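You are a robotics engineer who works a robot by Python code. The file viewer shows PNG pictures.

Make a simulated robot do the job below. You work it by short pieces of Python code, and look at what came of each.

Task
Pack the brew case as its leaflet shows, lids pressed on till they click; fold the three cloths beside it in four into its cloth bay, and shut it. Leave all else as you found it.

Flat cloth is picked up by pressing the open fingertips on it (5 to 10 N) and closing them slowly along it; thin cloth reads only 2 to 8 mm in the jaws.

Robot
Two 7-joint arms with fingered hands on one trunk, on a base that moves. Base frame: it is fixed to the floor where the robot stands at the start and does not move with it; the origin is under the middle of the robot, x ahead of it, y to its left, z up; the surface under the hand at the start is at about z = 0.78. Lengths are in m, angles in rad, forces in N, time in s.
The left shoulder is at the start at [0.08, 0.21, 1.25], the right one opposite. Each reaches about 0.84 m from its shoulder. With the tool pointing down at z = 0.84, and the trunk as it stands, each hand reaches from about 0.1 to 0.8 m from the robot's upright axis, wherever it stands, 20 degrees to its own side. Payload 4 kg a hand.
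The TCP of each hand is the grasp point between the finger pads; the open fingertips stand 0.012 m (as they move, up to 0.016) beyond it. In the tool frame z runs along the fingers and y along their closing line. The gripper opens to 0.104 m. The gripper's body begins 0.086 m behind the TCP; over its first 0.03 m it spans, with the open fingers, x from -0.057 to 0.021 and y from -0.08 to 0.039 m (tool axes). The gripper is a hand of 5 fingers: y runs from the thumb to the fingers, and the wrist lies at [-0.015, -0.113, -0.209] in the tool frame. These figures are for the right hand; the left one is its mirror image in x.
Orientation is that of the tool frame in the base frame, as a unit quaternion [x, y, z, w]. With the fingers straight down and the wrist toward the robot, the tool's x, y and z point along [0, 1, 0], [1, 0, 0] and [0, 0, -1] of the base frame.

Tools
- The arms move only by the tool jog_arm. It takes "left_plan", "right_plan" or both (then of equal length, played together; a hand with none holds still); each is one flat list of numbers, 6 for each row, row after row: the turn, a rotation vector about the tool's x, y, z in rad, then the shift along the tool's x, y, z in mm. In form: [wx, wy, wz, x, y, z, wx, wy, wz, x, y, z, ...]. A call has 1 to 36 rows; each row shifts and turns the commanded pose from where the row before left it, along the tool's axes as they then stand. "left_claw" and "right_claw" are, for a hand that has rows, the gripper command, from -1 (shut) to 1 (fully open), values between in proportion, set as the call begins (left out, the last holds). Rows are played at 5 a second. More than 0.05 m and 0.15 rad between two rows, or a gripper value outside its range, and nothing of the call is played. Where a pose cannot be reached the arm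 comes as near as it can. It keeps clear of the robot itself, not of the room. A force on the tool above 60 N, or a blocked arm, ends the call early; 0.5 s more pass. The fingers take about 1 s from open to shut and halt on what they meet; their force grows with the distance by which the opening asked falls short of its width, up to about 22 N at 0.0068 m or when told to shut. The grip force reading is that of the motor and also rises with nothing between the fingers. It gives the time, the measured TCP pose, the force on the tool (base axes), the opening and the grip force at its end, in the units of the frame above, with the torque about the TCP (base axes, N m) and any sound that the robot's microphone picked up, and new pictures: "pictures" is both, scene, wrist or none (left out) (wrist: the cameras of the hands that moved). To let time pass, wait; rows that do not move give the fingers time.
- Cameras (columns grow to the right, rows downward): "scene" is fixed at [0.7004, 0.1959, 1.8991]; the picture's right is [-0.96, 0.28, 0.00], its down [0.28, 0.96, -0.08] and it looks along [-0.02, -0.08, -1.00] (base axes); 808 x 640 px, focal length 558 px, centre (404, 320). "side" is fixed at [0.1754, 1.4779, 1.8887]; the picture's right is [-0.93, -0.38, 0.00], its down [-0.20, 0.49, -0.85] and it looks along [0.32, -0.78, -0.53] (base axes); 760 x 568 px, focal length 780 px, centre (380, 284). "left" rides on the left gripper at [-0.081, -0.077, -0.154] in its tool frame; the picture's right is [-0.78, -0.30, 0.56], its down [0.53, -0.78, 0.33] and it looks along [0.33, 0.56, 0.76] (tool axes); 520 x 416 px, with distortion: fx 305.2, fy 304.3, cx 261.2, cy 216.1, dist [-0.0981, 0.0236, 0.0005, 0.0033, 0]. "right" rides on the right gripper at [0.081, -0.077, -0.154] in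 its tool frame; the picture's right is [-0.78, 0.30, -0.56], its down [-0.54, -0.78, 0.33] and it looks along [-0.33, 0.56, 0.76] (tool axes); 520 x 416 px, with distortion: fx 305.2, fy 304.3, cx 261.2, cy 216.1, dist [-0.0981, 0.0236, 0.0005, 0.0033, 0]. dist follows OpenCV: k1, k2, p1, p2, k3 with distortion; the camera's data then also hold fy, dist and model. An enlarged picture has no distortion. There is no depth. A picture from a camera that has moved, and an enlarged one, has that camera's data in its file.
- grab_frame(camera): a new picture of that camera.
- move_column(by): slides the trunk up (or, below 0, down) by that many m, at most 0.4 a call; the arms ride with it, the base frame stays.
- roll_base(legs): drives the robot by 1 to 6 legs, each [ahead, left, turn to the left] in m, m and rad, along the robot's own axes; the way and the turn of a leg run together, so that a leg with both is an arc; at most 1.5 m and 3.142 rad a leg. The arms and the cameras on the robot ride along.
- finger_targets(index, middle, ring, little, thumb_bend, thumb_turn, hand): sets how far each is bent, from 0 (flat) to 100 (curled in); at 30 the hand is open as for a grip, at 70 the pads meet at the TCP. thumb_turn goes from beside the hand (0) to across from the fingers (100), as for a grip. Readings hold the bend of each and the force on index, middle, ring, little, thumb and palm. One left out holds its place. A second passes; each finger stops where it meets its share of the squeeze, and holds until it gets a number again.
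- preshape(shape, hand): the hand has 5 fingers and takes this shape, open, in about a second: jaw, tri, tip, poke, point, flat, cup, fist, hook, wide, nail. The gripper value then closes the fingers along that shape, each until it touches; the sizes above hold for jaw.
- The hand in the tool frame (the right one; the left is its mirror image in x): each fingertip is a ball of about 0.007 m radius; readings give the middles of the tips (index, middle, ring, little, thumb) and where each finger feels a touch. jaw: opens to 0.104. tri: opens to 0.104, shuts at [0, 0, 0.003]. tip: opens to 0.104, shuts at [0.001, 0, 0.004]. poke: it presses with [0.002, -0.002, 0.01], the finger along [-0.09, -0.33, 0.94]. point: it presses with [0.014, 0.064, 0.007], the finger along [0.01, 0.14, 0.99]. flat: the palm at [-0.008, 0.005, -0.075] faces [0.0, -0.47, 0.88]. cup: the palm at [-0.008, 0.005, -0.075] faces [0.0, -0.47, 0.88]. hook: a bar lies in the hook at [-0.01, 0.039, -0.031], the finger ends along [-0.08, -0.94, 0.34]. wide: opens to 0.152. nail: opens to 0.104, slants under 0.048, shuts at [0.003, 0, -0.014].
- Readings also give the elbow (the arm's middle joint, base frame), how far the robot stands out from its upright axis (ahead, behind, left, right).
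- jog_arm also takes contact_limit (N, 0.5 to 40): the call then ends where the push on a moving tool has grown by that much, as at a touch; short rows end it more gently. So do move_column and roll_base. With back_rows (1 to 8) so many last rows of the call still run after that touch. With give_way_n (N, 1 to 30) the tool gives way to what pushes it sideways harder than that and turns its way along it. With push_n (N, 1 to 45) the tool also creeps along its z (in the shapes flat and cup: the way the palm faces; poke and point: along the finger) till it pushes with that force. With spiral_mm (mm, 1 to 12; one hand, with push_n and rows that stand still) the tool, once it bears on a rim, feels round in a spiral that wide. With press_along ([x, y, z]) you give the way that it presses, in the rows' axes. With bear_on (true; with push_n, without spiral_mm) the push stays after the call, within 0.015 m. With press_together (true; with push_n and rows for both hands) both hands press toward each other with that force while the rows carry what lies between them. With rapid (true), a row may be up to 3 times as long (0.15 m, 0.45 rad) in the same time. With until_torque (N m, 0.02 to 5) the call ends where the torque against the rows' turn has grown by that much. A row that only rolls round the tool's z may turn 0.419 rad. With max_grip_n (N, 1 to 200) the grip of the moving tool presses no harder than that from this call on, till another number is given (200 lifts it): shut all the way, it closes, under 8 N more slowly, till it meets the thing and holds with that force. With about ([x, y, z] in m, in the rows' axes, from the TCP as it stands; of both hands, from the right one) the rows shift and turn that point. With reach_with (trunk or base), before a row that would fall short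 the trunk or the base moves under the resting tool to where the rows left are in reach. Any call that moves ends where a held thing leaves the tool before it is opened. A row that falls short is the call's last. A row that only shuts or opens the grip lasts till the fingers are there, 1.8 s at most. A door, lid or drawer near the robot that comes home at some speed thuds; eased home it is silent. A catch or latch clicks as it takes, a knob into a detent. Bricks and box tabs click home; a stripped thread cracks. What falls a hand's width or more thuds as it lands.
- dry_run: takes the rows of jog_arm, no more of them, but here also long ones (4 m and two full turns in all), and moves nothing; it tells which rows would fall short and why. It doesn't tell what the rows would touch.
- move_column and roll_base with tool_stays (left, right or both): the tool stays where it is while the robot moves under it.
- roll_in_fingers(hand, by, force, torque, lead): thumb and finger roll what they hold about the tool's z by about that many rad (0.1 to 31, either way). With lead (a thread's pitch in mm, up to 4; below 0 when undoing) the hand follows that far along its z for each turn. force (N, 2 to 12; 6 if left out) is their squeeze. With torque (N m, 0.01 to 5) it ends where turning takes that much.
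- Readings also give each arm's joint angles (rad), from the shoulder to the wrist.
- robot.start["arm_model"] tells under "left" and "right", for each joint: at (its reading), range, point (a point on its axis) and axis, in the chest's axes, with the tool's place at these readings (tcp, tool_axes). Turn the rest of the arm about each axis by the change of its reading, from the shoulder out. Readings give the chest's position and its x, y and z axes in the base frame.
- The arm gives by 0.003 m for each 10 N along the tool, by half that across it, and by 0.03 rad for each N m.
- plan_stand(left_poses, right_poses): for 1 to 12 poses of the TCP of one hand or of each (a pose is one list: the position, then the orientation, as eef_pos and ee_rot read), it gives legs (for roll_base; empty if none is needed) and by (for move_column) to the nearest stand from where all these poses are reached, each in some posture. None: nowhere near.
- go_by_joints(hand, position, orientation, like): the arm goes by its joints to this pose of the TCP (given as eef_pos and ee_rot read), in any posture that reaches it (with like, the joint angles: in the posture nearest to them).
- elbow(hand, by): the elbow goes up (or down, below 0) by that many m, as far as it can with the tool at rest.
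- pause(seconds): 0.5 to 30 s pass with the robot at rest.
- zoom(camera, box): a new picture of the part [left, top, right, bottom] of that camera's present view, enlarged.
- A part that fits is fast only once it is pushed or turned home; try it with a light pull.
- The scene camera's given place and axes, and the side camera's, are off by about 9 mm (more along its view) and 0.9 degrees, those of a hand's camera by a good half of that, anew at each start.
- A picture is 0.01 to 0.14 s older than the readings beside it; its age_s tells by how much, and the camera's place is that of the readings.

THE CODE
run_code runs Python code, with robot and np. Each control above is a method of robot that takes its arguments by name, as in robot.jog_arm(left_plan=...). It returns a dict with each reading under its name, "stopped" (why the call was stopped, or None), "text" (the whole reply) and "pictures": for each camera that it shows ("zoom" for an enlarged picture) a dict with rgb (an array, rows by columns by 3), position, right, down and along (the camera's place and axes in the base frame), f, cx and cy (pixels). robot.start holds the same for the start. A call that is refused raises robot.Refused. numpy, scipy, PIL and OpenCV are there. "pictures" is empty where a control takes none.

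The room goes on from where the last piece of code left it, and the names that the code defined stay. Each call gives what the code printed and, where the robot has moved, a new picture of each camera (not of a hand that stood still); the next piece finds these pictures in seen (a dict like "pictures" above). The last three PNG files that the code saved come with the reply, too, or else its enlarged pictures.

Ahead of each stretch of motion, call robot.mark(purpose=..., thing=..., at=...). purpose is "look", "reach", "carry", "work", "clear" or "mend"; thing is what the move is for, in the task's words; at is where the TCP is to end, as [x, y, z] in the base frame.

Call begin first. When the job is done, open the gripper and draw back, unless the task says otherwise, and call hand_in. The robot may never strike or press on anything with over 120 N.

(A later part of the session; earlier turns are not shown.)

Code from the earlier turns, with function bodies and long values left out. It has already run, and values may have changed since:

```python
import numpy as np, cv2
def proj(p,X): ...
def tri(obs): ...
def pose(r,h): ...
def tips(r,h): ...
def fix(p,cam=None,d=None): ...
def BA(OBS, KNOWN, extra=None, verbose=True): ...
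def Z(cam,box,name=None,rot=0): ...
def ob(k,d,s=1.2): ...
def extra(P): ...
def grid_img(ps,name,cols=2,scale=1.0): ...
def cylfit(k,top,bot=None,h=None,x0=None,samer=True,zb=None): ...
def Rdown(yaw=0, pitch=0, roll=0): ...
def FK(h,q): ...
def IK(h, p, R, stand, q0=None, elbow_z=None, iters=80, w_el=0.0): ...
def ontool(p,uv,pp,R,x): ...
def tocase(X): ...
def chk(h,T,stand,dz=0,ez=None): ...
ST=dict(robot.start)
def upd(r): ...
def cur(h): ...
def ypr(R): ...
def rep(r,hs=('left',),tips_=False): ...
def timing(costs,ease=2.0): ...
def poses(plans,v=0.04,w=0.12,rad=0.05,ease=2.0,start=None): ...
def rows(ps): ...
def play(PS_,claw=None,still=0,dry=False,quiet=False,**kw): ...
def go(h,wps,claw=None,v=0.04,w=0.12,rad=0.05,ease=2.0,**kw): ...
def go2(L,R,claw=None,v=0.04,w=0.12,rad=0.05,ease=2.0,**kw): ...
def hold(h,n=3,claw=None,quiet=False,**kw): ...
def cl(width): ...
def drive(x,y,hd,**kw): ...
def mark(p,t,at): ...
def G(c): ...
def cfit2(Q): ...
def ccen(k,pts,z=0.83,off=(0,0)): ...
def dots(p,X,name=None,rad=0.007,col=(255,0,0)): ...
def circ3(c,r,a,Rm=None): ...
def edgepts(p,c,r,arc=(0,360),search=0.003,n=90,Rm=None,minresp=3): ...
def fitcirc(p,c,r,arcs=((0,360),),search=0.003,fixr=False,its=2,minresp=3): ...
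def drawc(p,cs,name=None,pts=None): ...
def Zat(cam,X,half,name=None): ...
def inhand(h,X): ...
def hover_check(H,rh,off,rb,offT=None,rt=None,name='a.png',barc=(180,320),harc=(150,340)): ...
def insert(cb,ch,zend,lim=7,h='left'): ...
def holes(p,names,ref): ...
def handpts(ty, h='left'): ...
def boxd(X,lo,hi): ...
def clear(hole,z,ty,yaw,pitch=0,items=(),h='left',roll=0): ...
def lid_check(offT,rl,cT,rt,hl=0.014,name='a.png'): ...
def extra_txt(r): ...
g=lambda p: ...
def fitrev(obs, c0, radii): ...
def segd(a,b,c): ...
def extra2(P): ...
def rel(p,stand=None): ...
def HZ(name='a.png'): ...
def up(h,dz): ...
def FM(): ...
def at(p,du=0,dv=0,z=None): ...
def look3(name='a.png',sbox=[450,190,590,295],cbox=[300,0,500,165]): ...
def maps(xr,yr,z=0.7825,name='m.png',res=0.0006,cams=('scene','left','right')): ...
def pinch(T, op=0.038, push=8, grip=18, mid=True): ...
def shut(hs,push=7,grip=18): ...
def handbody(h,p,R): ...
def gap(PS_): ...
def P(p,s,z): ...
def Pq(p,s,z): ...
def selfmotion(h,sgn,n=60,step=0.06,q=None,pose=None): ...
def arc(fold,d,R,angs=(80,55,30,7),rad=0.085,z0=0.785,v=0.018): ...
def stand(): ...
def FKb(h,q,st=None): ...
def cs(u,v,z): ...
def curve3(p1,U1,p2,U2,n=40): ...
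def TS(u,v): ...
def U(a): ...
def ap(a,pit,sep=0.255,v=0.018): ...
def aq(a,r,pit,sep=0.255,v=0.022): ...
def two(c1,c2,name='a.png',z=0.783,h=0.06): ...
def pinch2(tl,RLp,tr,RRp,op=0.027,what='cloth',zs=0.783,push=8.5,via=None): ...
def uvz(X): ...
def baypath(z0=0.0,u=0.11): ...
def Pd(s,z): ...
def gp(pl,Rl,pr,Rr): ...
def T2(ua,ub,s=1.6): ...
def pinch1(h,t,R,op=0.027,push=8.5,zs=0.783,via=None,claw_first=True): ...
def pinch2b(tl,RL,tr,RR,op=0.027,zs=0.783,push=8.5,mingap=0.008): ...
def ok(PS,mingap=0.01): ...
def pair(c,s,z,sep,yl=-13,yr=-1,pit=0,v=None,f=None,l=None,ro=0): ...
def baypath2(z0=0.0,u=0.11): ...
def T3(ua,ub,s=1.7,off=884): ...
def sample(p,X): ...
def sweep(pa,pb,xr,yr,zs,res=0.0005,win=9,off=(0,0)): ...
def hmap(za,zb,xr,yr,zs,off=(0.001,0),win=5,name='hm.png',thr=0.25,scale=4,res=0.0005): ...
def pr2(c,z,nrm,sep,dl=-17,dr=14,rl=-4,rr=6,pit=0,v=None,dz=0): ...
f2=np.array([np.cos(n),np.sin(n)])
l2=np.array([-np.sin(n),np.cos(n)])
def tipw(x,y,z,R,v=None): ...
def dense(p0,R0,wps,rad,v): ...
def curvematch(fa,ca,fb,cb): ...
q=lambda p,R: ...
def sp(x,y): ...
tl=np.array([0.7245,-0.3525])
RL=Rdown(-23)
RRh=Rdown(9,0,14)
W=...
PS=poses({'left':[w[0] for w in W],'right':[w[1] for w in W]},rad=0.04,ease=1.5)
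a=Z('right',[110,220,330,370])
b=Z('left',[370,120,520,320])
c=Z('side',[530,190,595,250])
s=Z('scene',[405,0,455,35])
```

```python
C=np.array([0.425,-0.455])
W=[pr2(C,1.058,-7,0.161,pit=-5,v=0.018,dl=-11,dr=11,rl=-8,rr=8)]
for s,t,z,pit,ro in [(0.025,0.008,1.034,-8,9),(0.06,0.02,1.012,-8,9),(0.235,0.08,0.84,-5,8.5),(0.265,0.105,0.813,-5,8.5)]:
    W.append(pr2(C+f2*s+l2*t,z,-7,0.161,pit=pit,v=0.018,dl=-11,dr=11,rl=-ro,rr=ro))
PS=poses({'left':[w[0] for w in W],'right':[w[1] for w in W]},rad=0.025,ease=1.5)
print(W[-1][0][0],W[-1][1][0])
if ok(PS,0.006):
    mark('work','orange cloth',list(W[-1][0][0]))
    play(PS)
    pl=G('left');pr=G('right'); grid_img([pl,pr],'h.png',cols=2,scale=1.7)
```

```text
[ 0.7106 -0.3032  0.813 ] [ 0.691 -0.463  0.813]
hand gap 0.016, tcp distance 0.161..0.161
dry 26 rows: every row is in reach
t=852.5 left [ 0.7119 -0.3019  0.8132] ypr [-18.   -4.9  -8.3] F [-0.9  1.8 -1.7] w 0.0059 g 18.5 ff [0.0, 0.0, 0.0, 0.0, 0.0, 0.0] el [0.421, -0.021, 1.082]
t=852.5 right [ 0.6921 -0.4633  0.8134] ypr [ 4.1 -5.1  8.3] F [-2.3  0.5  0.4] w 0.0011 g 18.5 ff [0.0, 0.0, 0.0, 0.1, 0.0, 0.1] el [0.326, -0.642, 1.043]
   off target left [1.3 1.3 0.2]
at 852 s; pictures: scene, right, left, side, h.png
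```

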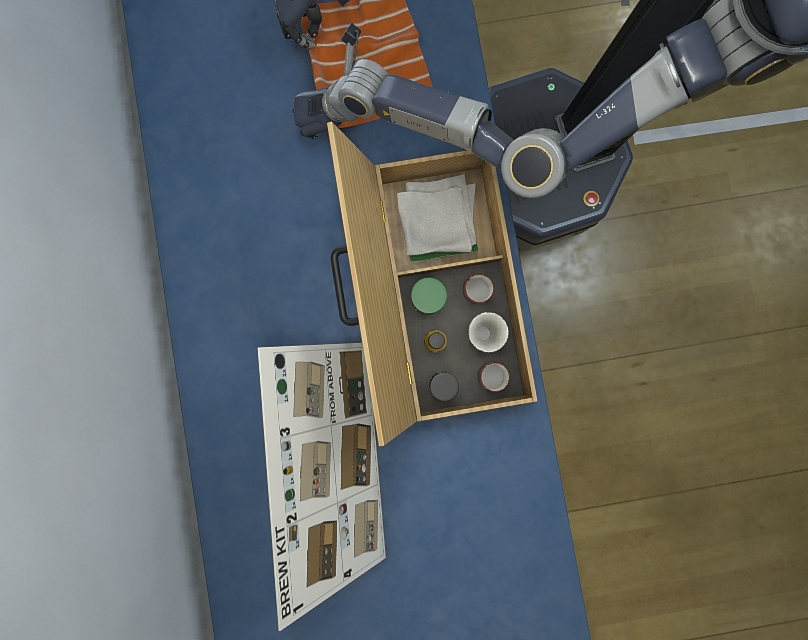

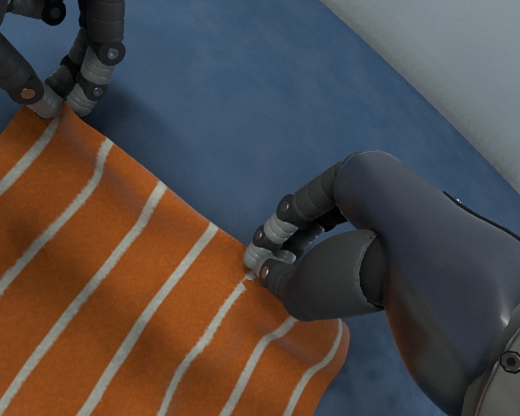

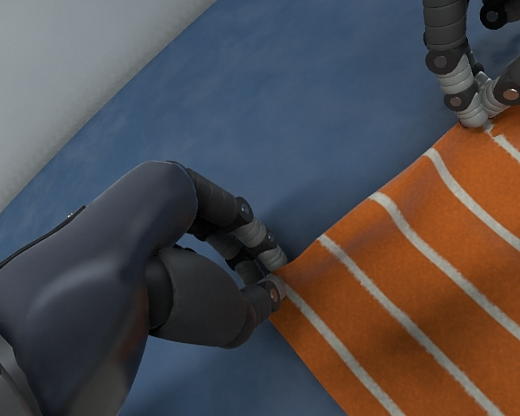

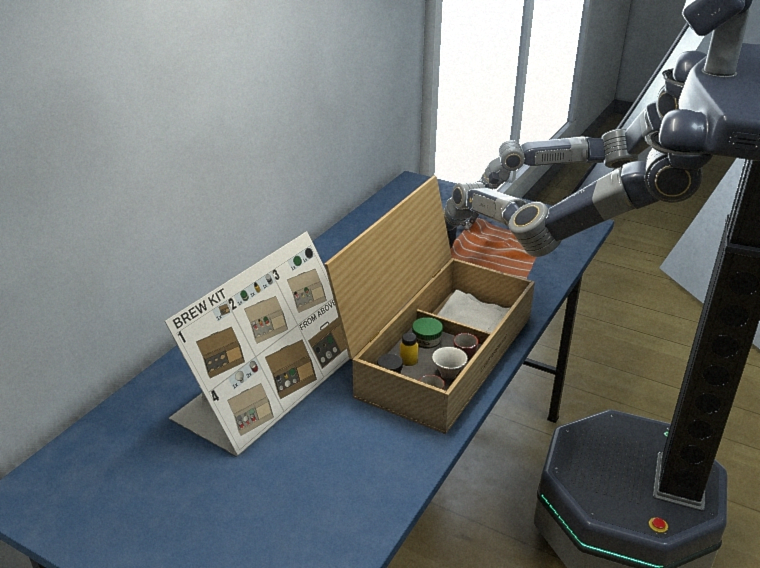

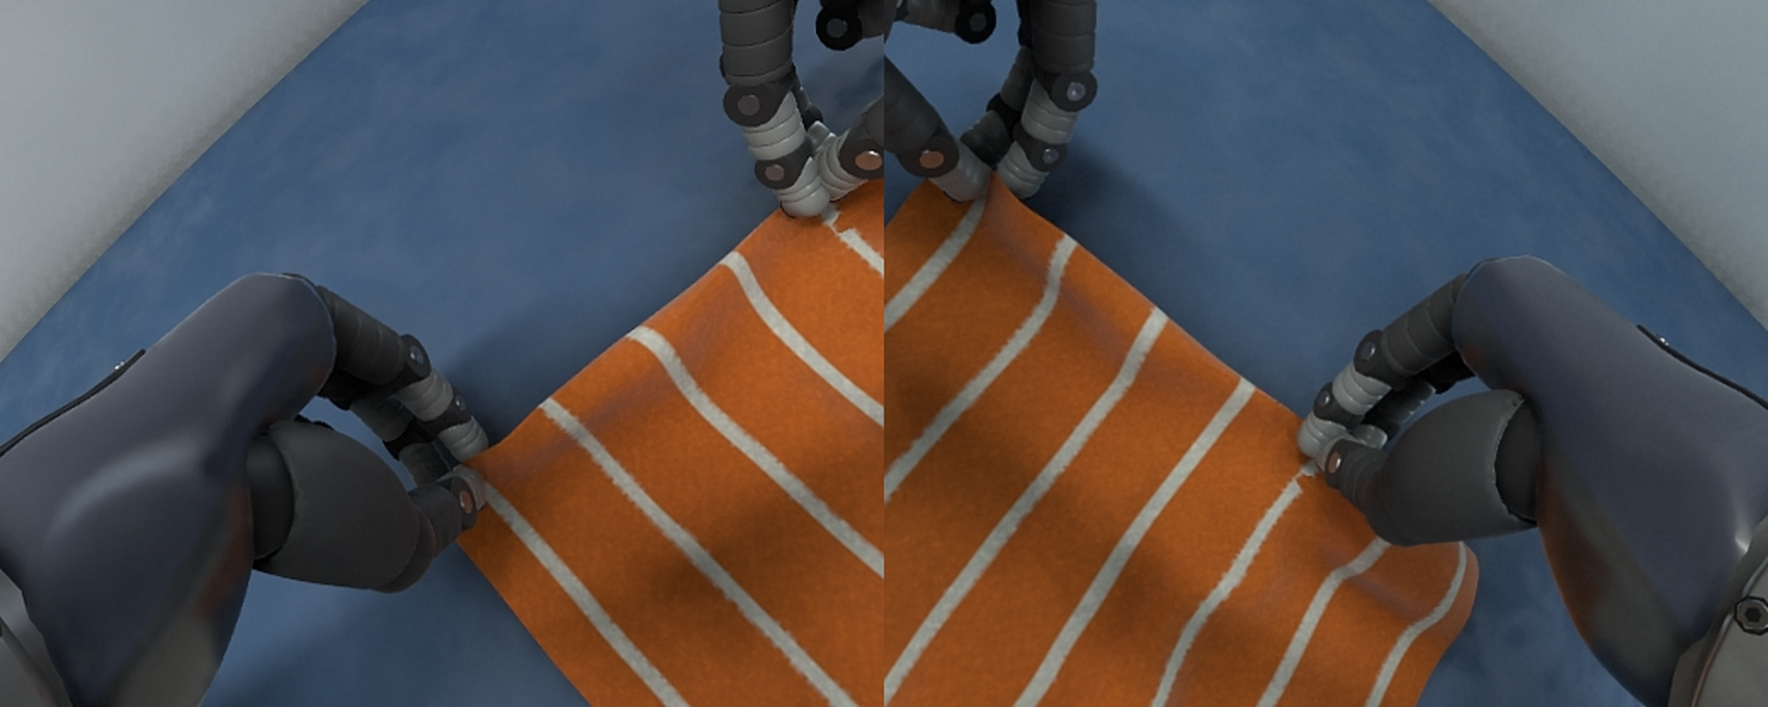

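```python
mark('clear','orange cloth',[0.71,-0.30,0.838])
pL,RL_=cur('left'); pR,RR_=cur('right')
PS=poses({'left':[(pL+[0,0,0.003],RL_,0.002),(pL+[0.002,0,0.025],RL_,0.008)],'right':[(pR+[0,0,0.003],RR_,0.002),(pR+[0.002,0,0.025],RR_,0.008)]},rad=0.002,ease=1.1)
play(PS,claw={'left':cl(0.042),'right':cl(0.042)},max_grip_n=200)
grid_img([G('left'),G('right')],'h.png',cols=2,scale=1.7)
```

```text
t=855.0 left [ 0.7144 -0.3018  0.8383] ypr [-18.   -4.8  -8.3] F [-0.9  0.7 -2.9] w 0.0409 g 0.1 ff [0.1, 0.1, 0.0, 0.0, 0.0, 0.0] el [0.425, -0.015, 1.089]
t=855.0 right [ 0.6934 -0.4637  0.8379] ypr [ 4.  -5.1  8.3] F [-1.3  0.8 -2.4] w 0.0416 g 0.0 ff [0.0, 0.1, 0.0, 0.0, 0.0, 0.0] el [0.329, -0.647, 1.049]
at 855 s; pictures: scene, right, left, side, h.png
```

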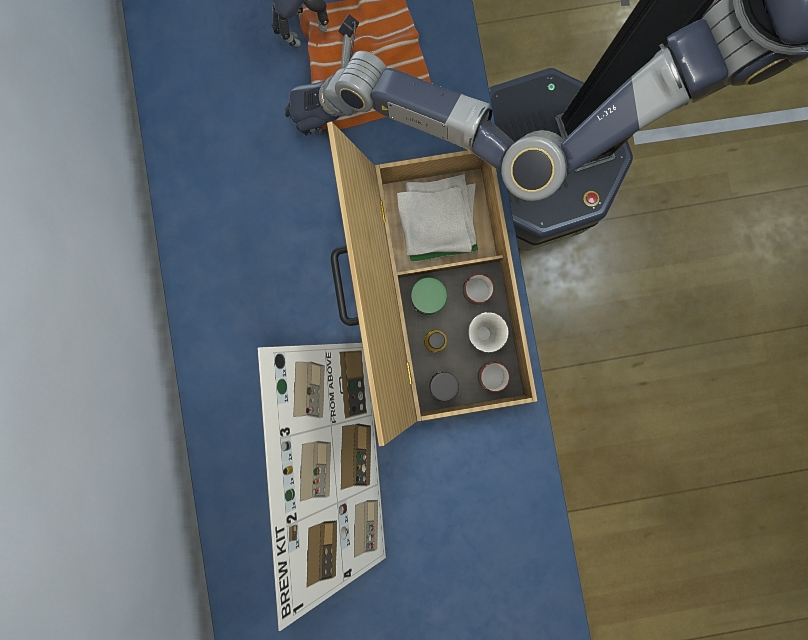

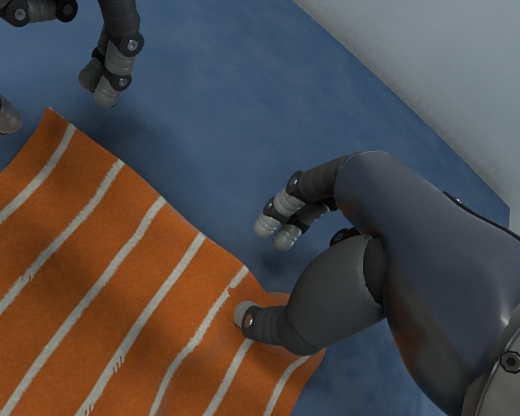

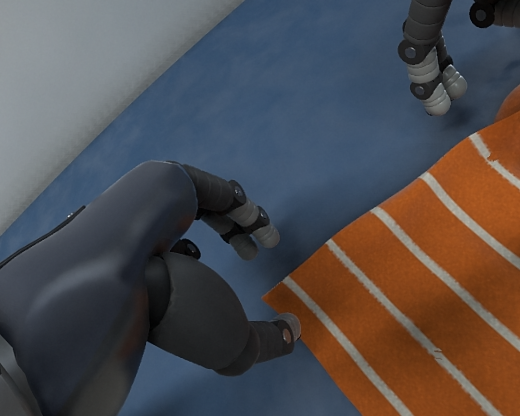

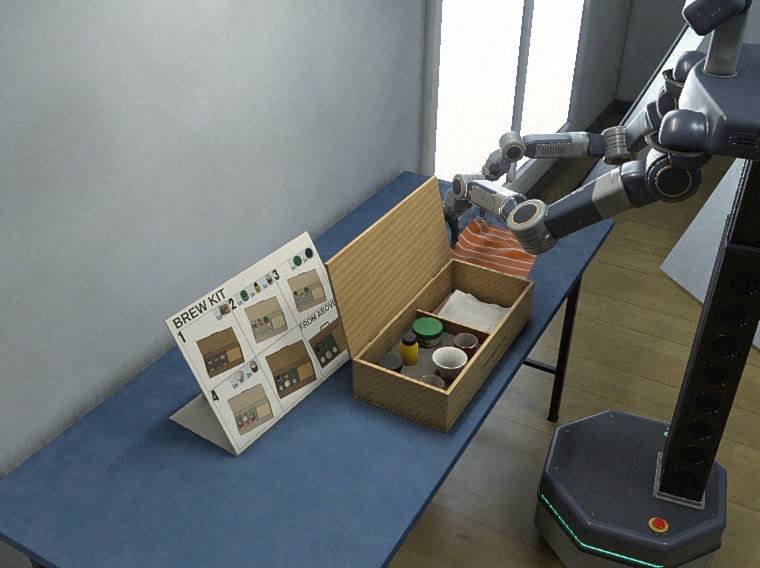

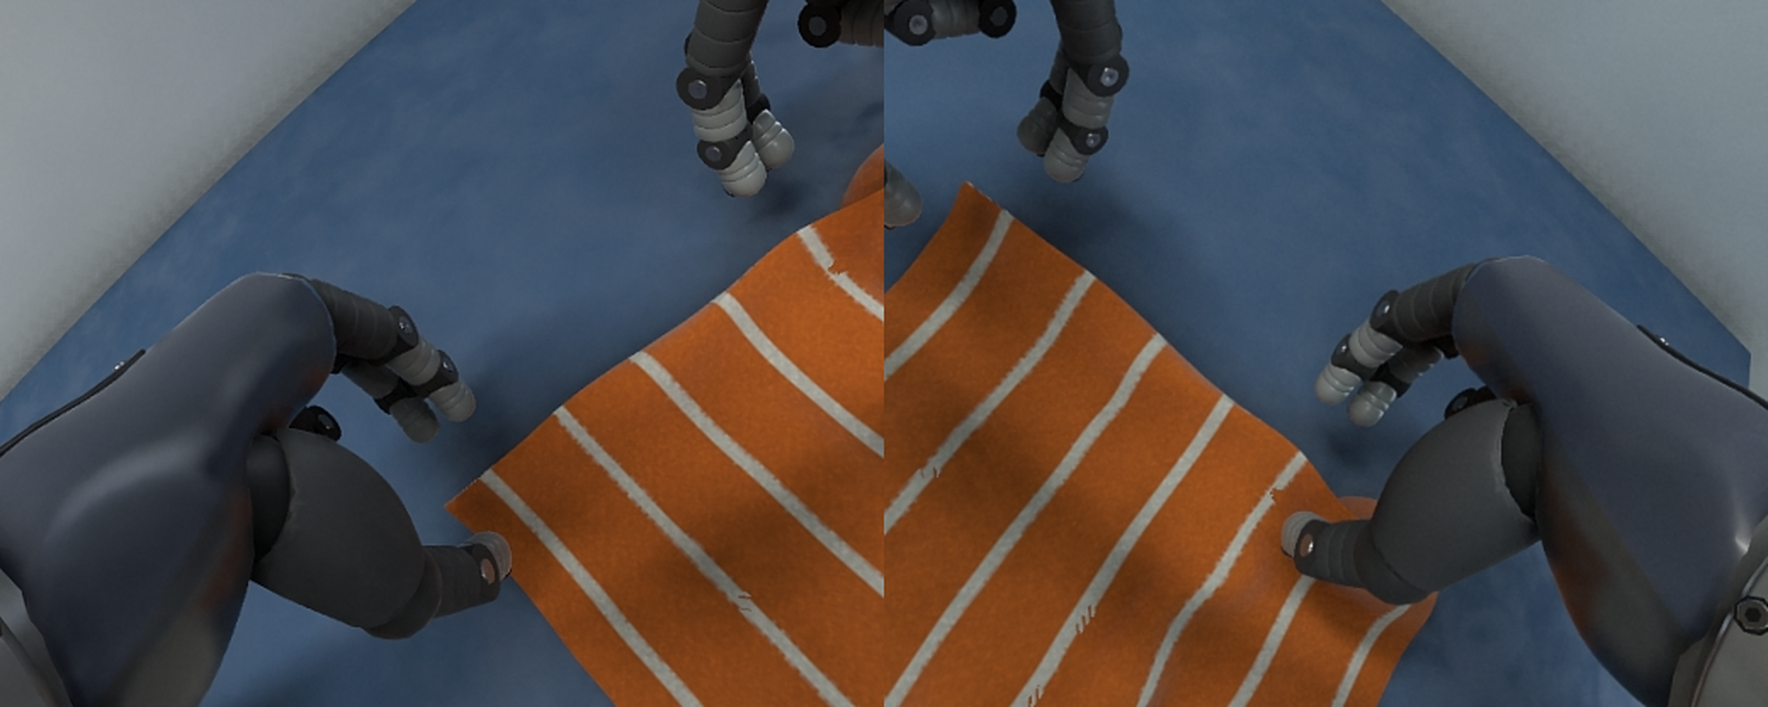

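```python
mark('reach','orange cloth',[0.565,-0.32,0.87])
PS=poses({'left':[([0.68,-0.305,0.868],Rdown(-12,-2,-5),0.025),([0.565,-0.318,0.872],Rdown(0),0.028)],'right':[([0.67,-0.49,0.868],Rdown(6,-2,5),0.025),([0.57,-0.56,0.872],Rdown(8),0.028)]},rad=0.03,ease=1.4)
if ok(PS):
    play(PS,claw={'left':cl(0.032),'right':cl(0.032)})
    maps((0.42,0.76),(-0.62,-0.26),res=0.0006)
    grid_img([Zat('right',[0.68,-0.53,0.79],0.06),Zat('scene',[0.69,-0.53,0.79],0.06)],'a.png',scale=1.2)
```

```text
hand gap 0.020, tcp distance 0.163..0.242
dry 8 rows: every row is in reach
t=857.1 left [ 0.5642 -0.3185  0.8726] ypr [ 0.3 -0.3 -0.2] F [-0.4  0.5  0.3] w 0.0319 g 0.0 ff [0.0, 0.1, 0.0, 0.1, 0.0, 0.0] el [0.4, -0.007, 1.057]
t=857.1 right [ 0.5698 -0.5592  0.8719] ypr [ 7.9 -0.1  0.4] F [-0.7  0.4 -0.7] w 0.0301 g 0.0 ff [0.0, 0.1, 0.0, 0.1, 0.0, 0.0] el [0.176, -0.686, 1.035]
at 857 s; pictures: scene, right, left, side, m.png, a.png
```

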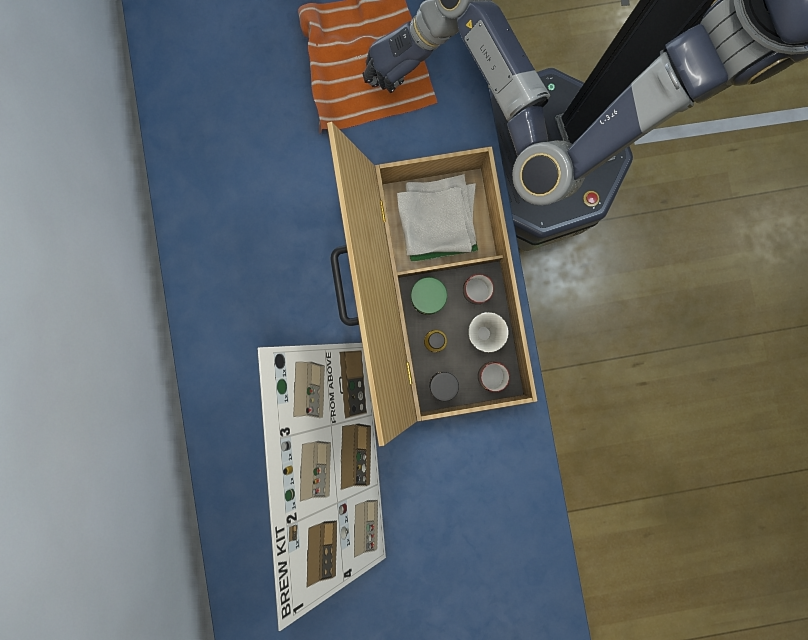

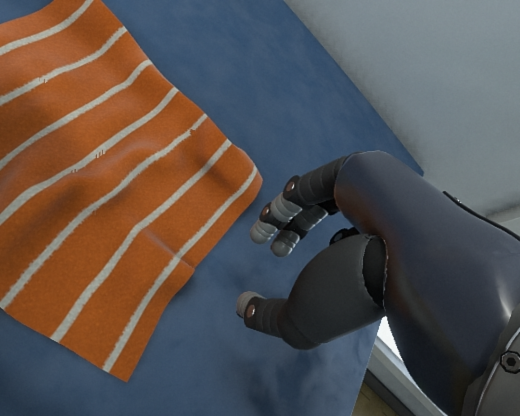

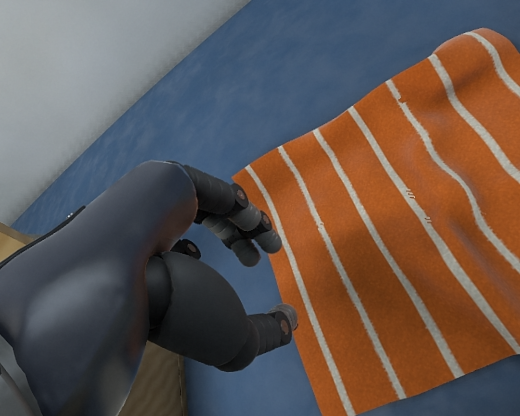

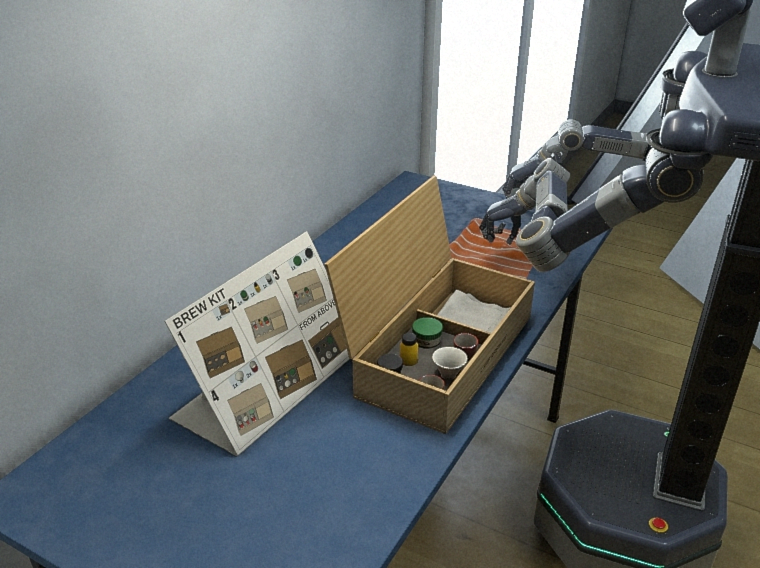

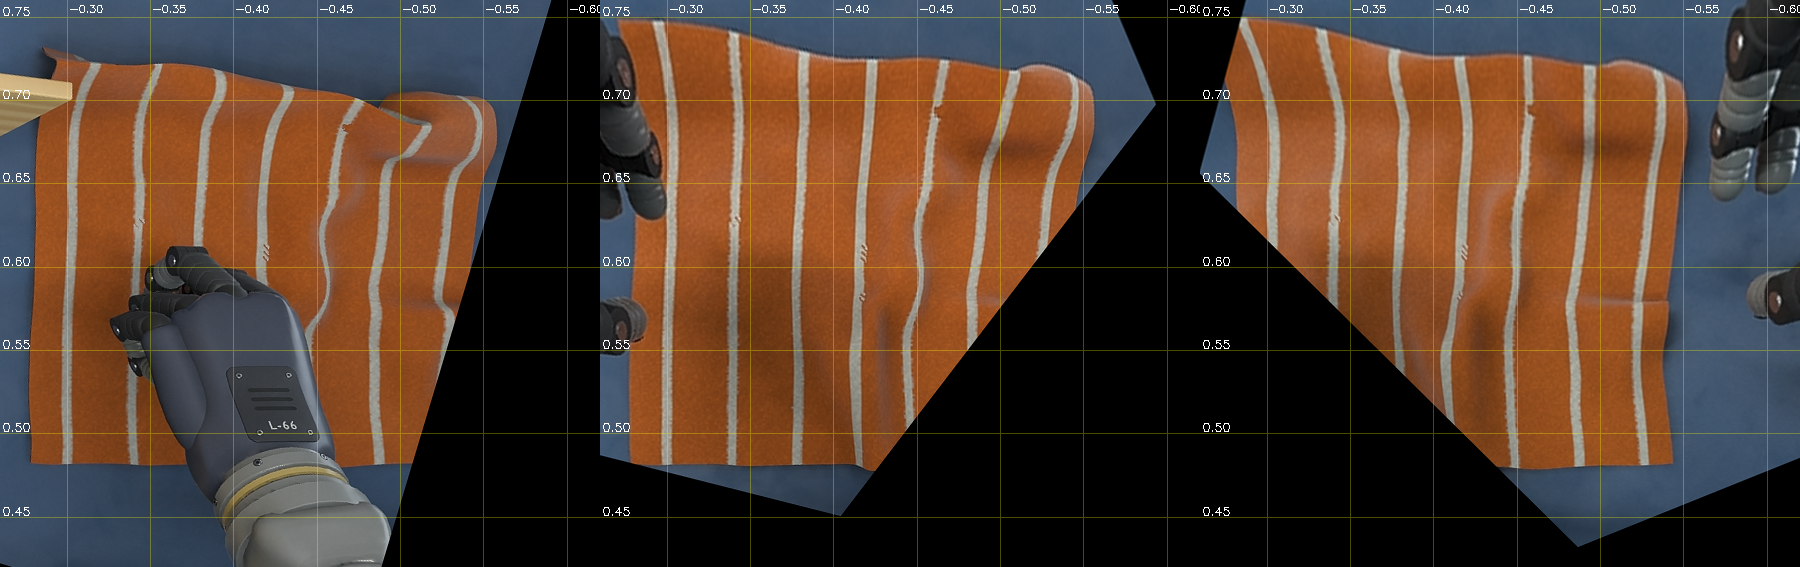

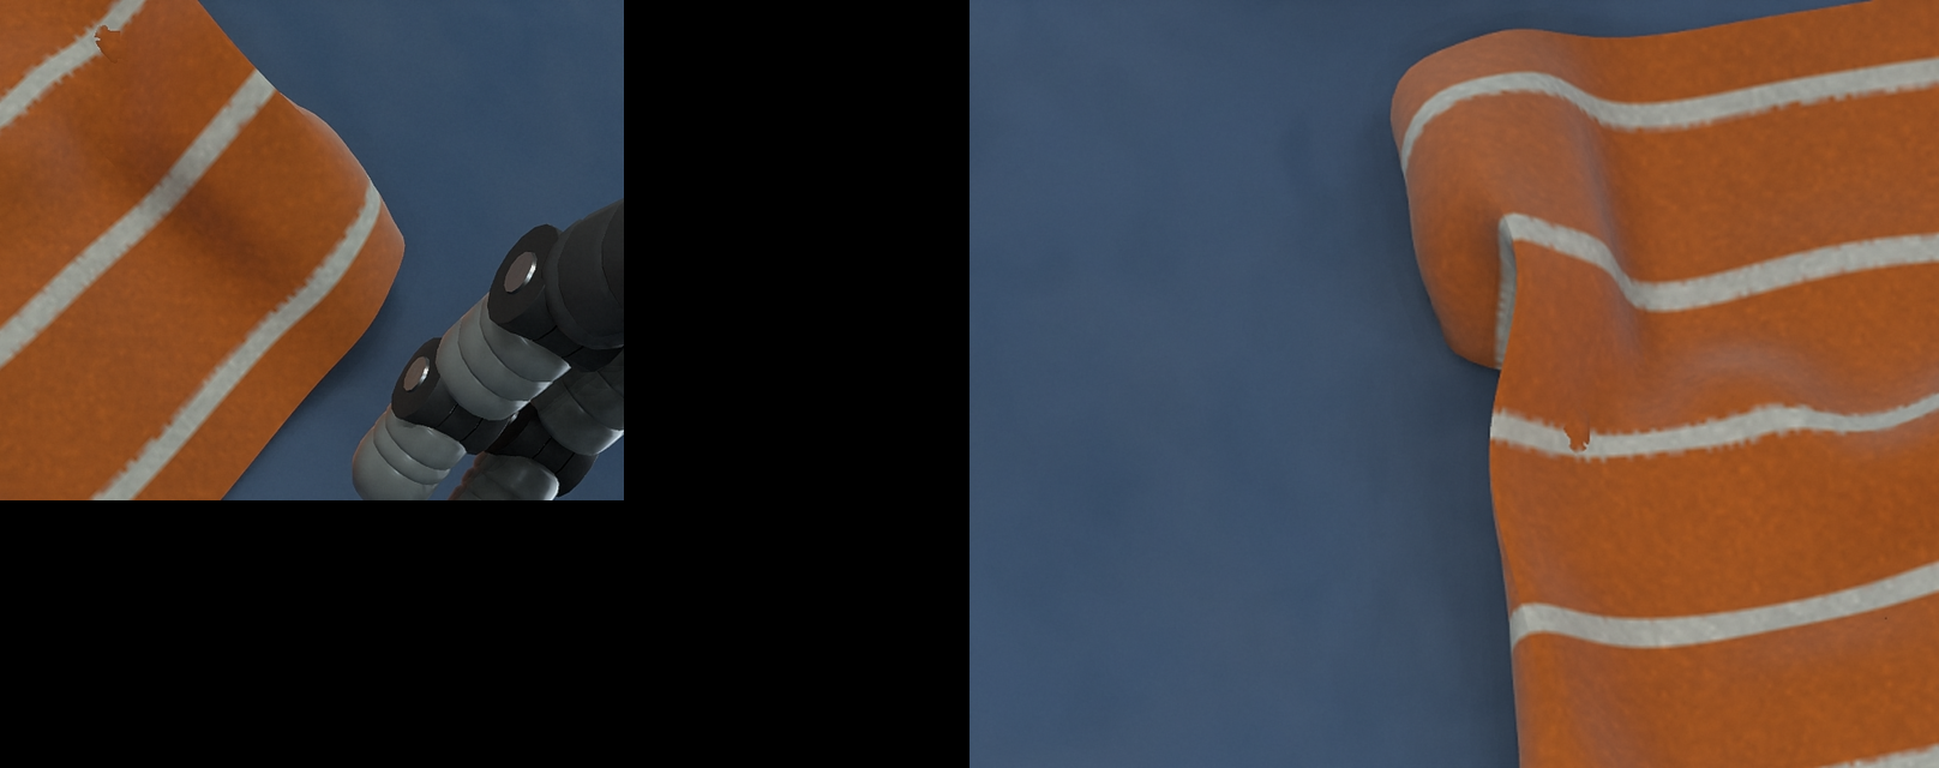

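```python
sc=fix(Z('scene',[295,0,445,140])); fl=fix(G('left')); fr=fix(G('right'))
print(tri([(sc,proj(sc,np.array([[0.731,-0.286,0.7825]]))[0]),(fl,proj(fl,np.array([[0.748,-0.272,0.7825]]))[0])]))
tl=np.array([0.615,-0.3015]); tr=np.array([0.612,-0.521]); RL=Rdown(-6); RR=Rdown(5)
mark('reach','orange cloth',[*tl,0.792])
if pinch2b(tl,RL,tr,RR,op=0.032):
    HZ()
```

```text
(array([ 0.7309, -0.2797,  0.7982]), [1.382795926506325, 0.5166688036741027])
hand gap 0.016, tcp distance 0.220..0.241
dry 7 rows: every row is in reach
  * left_mean force [-0.28, 1.15, 5.63]
  * right_mean force [1.43, -0.38, 5.94]
t=864.1 left [ 0.6164 -0.3012  0.7905] ypr [-6.2  0.3  0. ] F [0.  1.2 6.2] w 0.0042 g 17.8 ff [0.1, 0.1, 0.0, 0.0, 0.1, 0.1] el [0.39, 0.001, 1.047]
t=864.1 right [ 0.6132 -0.5205  0.7911] ypr [ 4.9  0.7 -0.1] F [ 1.4 -0.6  5.5] w 0.0073 g 18.2 ff [0.1, 0.0, 0.0, 0.1, 0.0, 0.0] el [0.215, -0.648, 1.005]
at 864 s; pictures: scene, right, left, side, a.png
```

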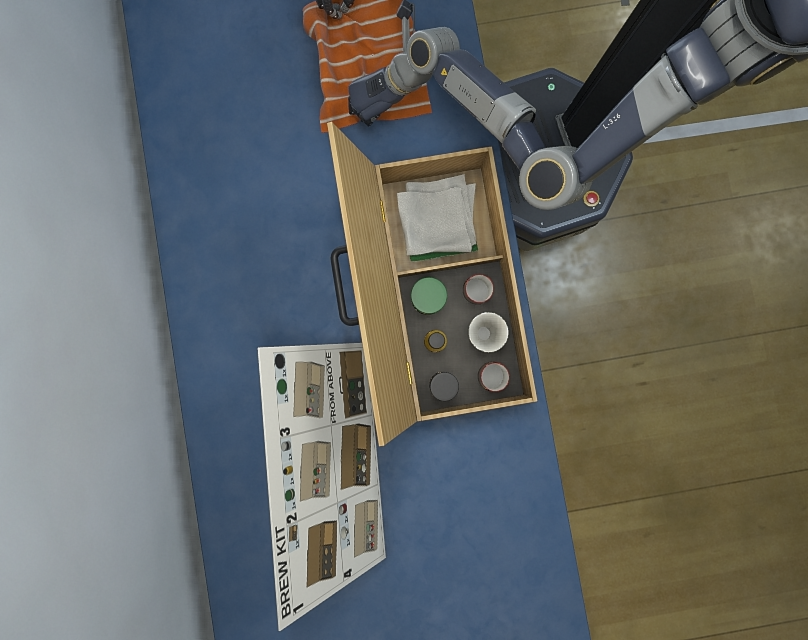

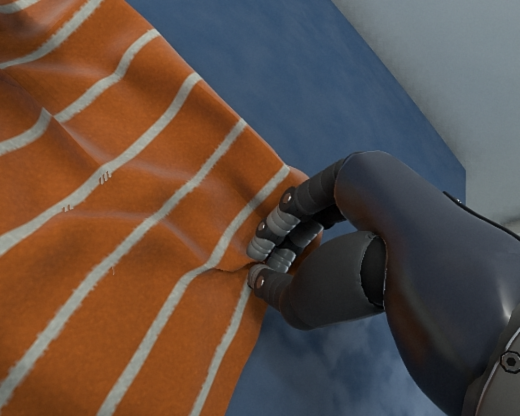

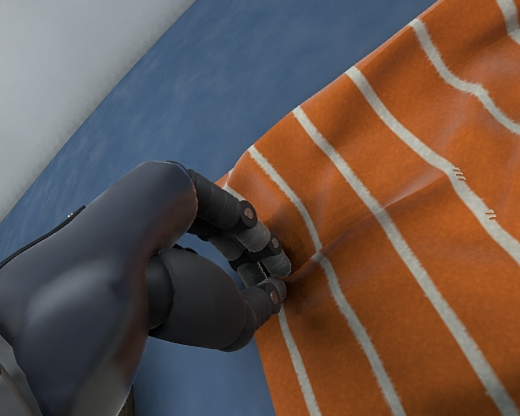

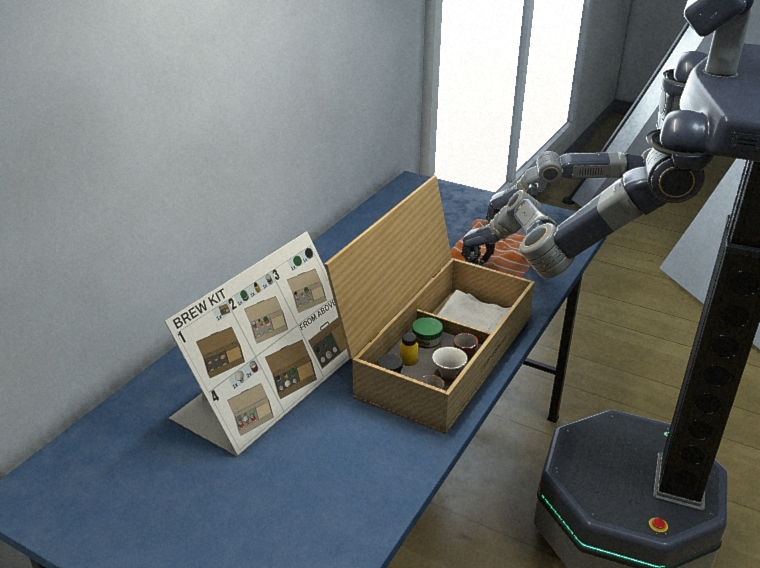

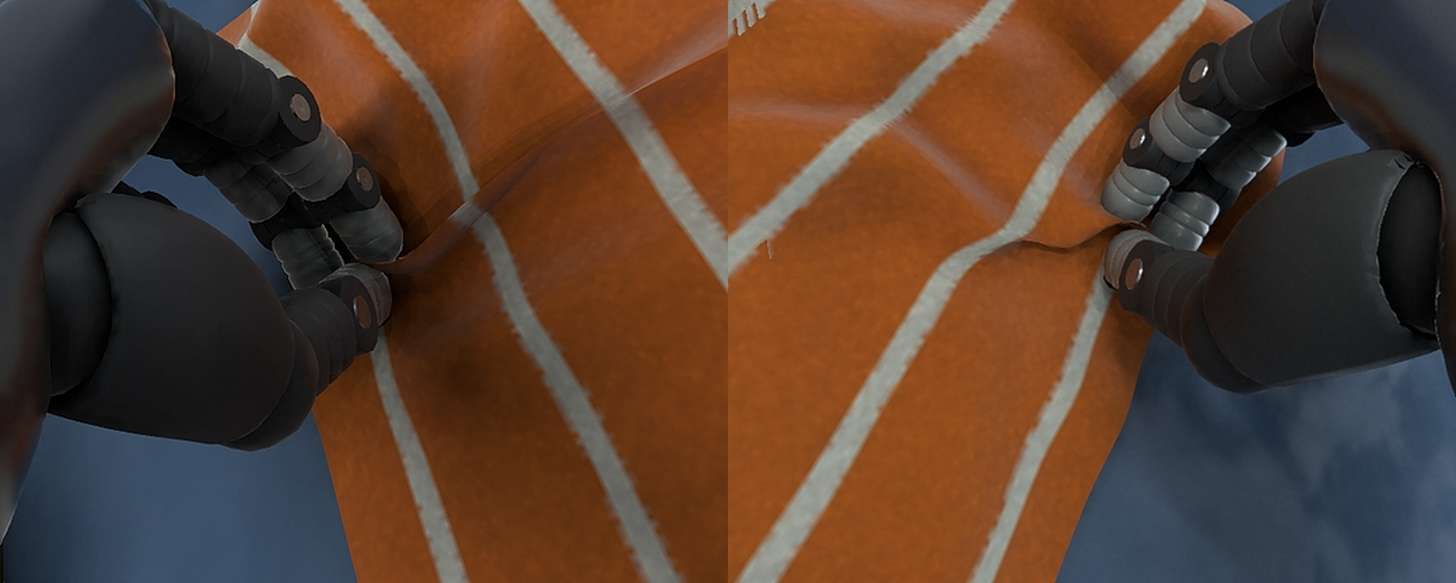

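```python
kw=dict(dl=-5,dr=5,rl=-1.5,rr=1.5)
W=[pr2((0.614,-0.411),0.83,-0.8,0.219,v=0.014,**kw),pr2((0.605,-0.411),0.91,-1.5,0.221,v=0.02,**kw),pr2((0.56,-0.41),0.965,-3,0.221,v=0.022,**kw),pr2((0.44,-0.405),0.962,-5,0.221,v=0.025,**kw)]
PS=poses({'left':[w[0] for w in W],'right':[w[1] for w in W]},rad=0.035,ease=1.5)
if ok(PS,0.006):
    mark('work','orange cloth',list(W[-1][0][0]))
    play(PS,still=2)
    grid_img([G('left'),G('right'),Z('side',[500,170,600,280])],'h.png',cols=3,scale=0.85)
    grid_img([Z('scene',[395,0,495,110]),Z('right',[110,220,330,380])],'a.png',scale=1.2)
```

```text
hand gap 0.016, tcp distance 0.219..0.221
dry 17 rows: every row is in reach
  * left_mean force [-1.04, 1.96, 0.19]
  * right_mean force [1.25, 0.01, -1.05]
t=868.2 left [ 0.4496 -0.2955  0.9599] ypr [-10.1  -0.1  -1.6] F [-1.4  2.4  0.3] w 0.0004 g 18.6 ff [0.1, 0.0, 0.0, 0.1, 0.0, 0.0] el [0.399, 0.022, 1.067]
t=868.2 right [ 0.4311 -0.5154  0.9598] ypr [ 0.2 -0.7  1.4] F [ 0.7 -0.3 -0.7] w 0.007 g 18.2 ff [0.0, 0.1, 0.0, 0.1, 0.1, 0.0] el [0.096, -0.731, 1.12]
   off target left [-0.  -0.6 -2.1]
   off target right [ 0.7 -0.3 -2.2]
at 869 s; pictures: scene, right, left, side, h.png, a.png
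```

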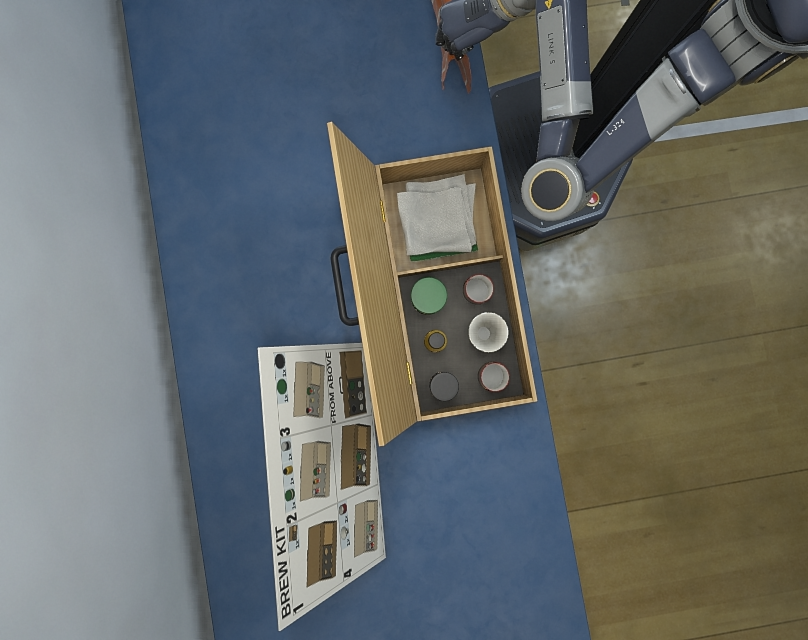

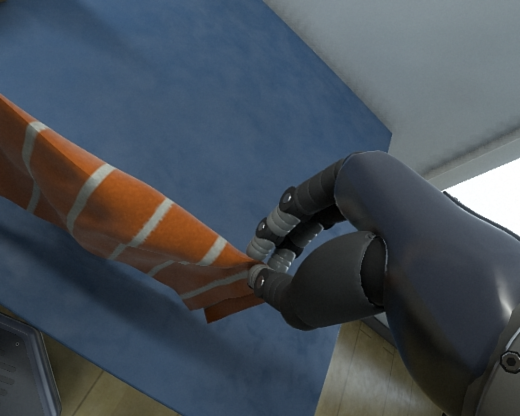

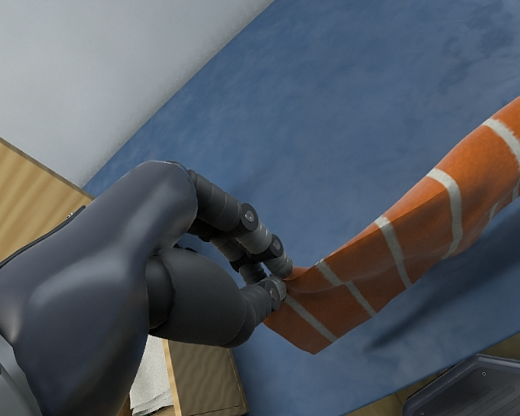

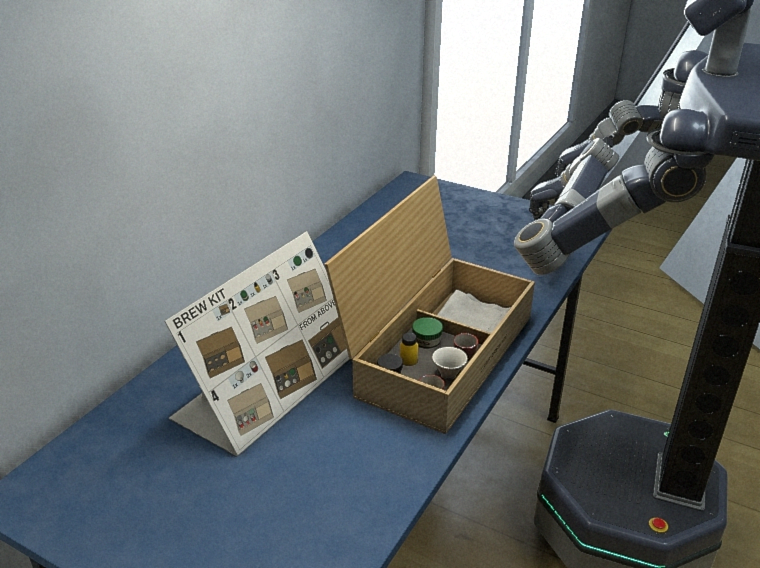

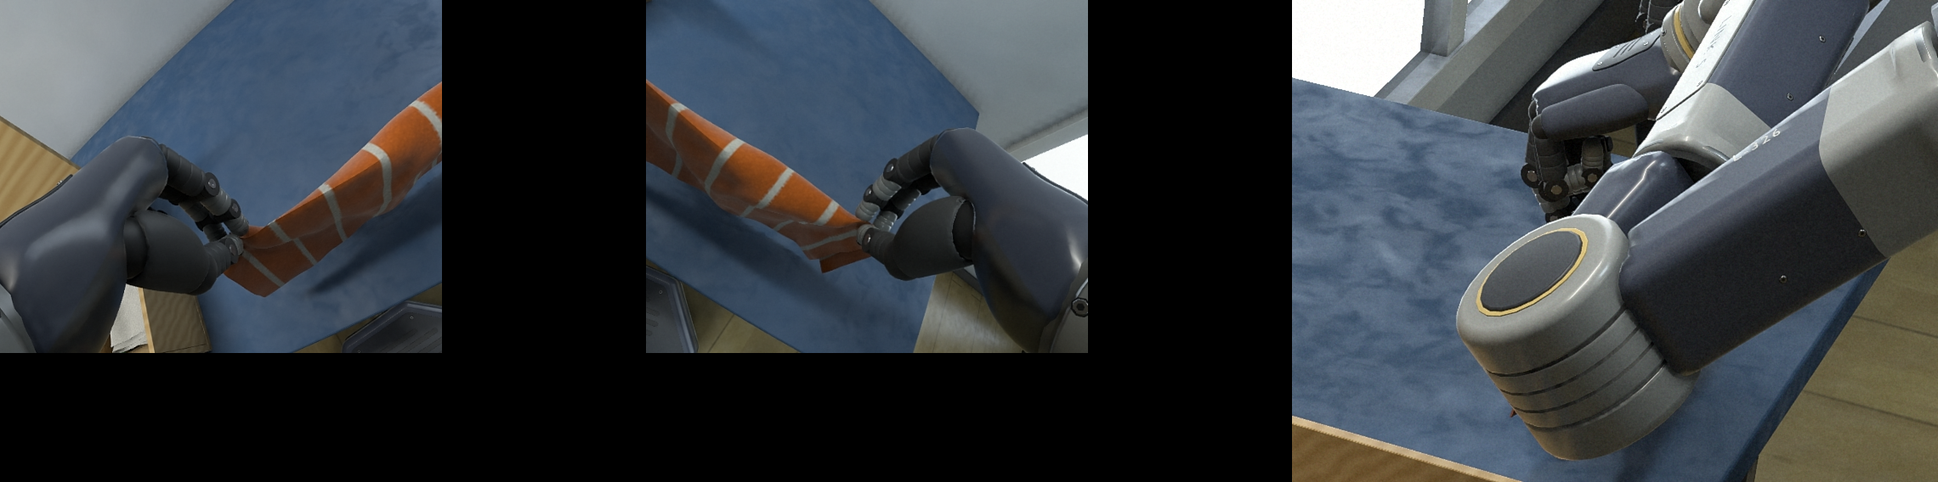

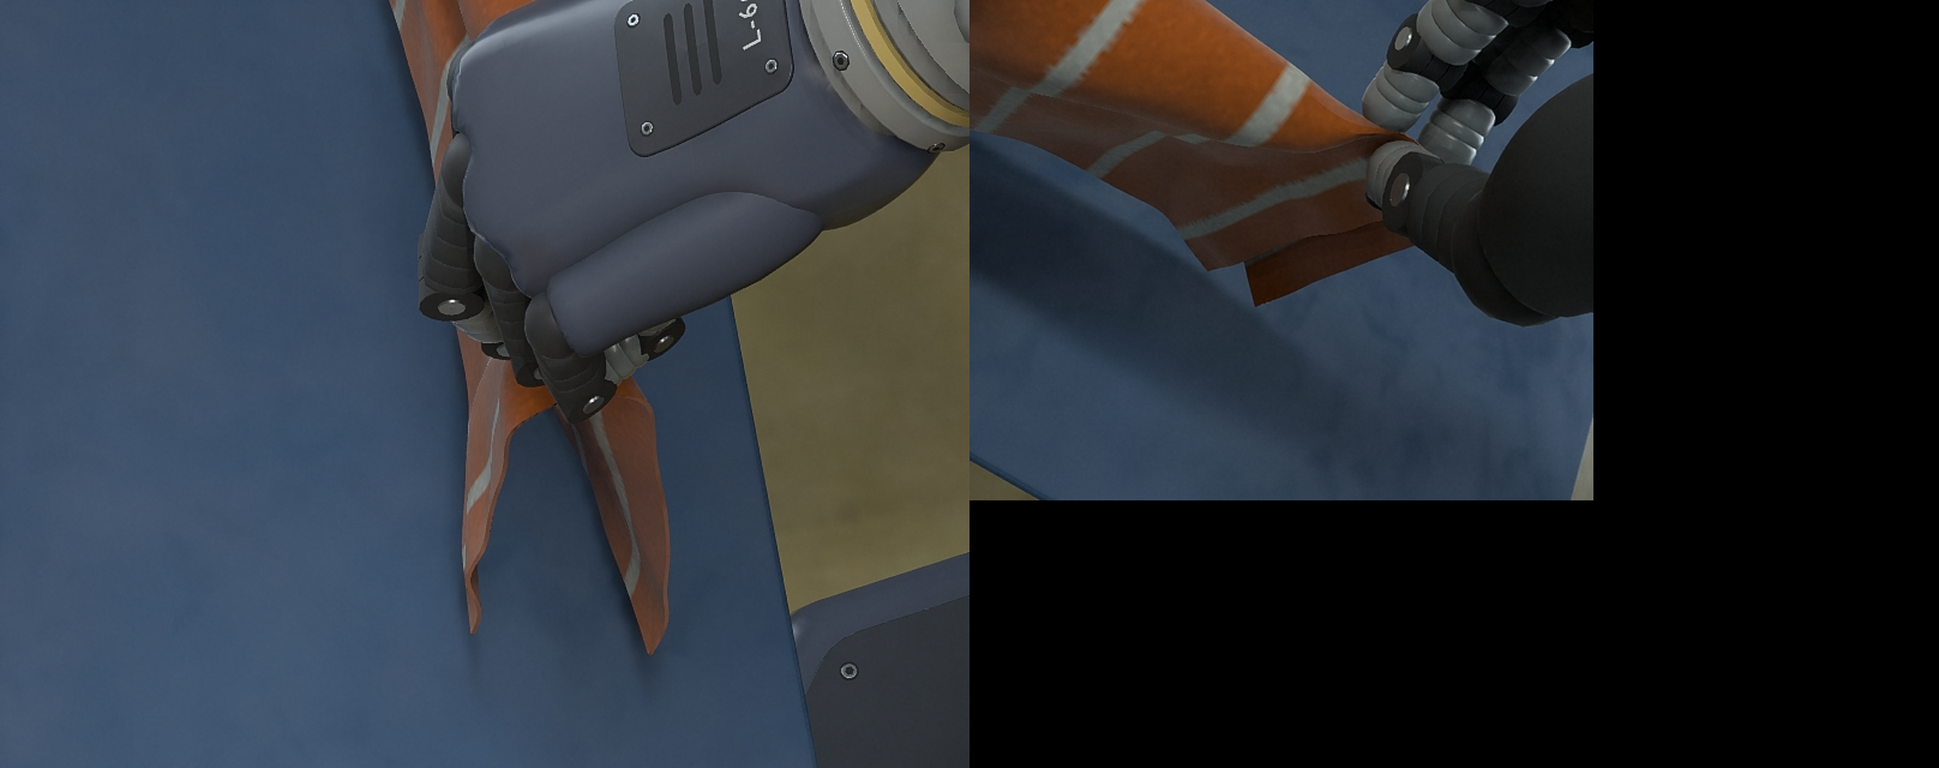

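```python
C=np.array([0.44,-0.405]); n=np.radians(-5); f2=np.array([np.cos(n),np.sin(n)])
W=[pr2(C+f2*s,z,-5,0.22,pit=pit,v=0.016,dl=-4,dr=4,rl=-ro,rr=ro) for s,z,pit,ro in [(0.025,0.929,-8,3),(0.055,0.908,-12,3.5),(0.145,0.823,-20,4.5),(0.168,0.812,-22,4.5)]]
PS=poses({'left':[w[0] for w in W],'right':[w[1] for w in W]},rad=0.025,ease=1.5)
if ok(PS,0.006):
    play(PS)
    grid_img([G('left'),G('right')],'h.png',cols=2,scale=1.7)
```

```text
hand gap 0.024, tcp distance 0.220..0.221
dry 16 rows: every row is in reach
t=872.5 left [ 0.6168 -0.3096  0.8123] ypr [ -8.7 -22.1  -4.7] F [-0.4  1.5 -2.2] w 0.0 g 18.3 ff [0.1, 0.0, 0.0, 0.0, 0.0, 0.0] el [0.418, -0.029, 1.077]
t=872.5 right [ 0.5978 -0.5297  0.8125] ypr [ -1.  -21.5   4.7] F [-0.1  0.1 -0.7] w 0.0042 g 17.9 ff [0.0, 0.0, 0.0, 0.0, 0.0, 0.0] el [0.303, -0.702, 1.092]
at 872 s; pictures: scene, right, left, side, h.png
```

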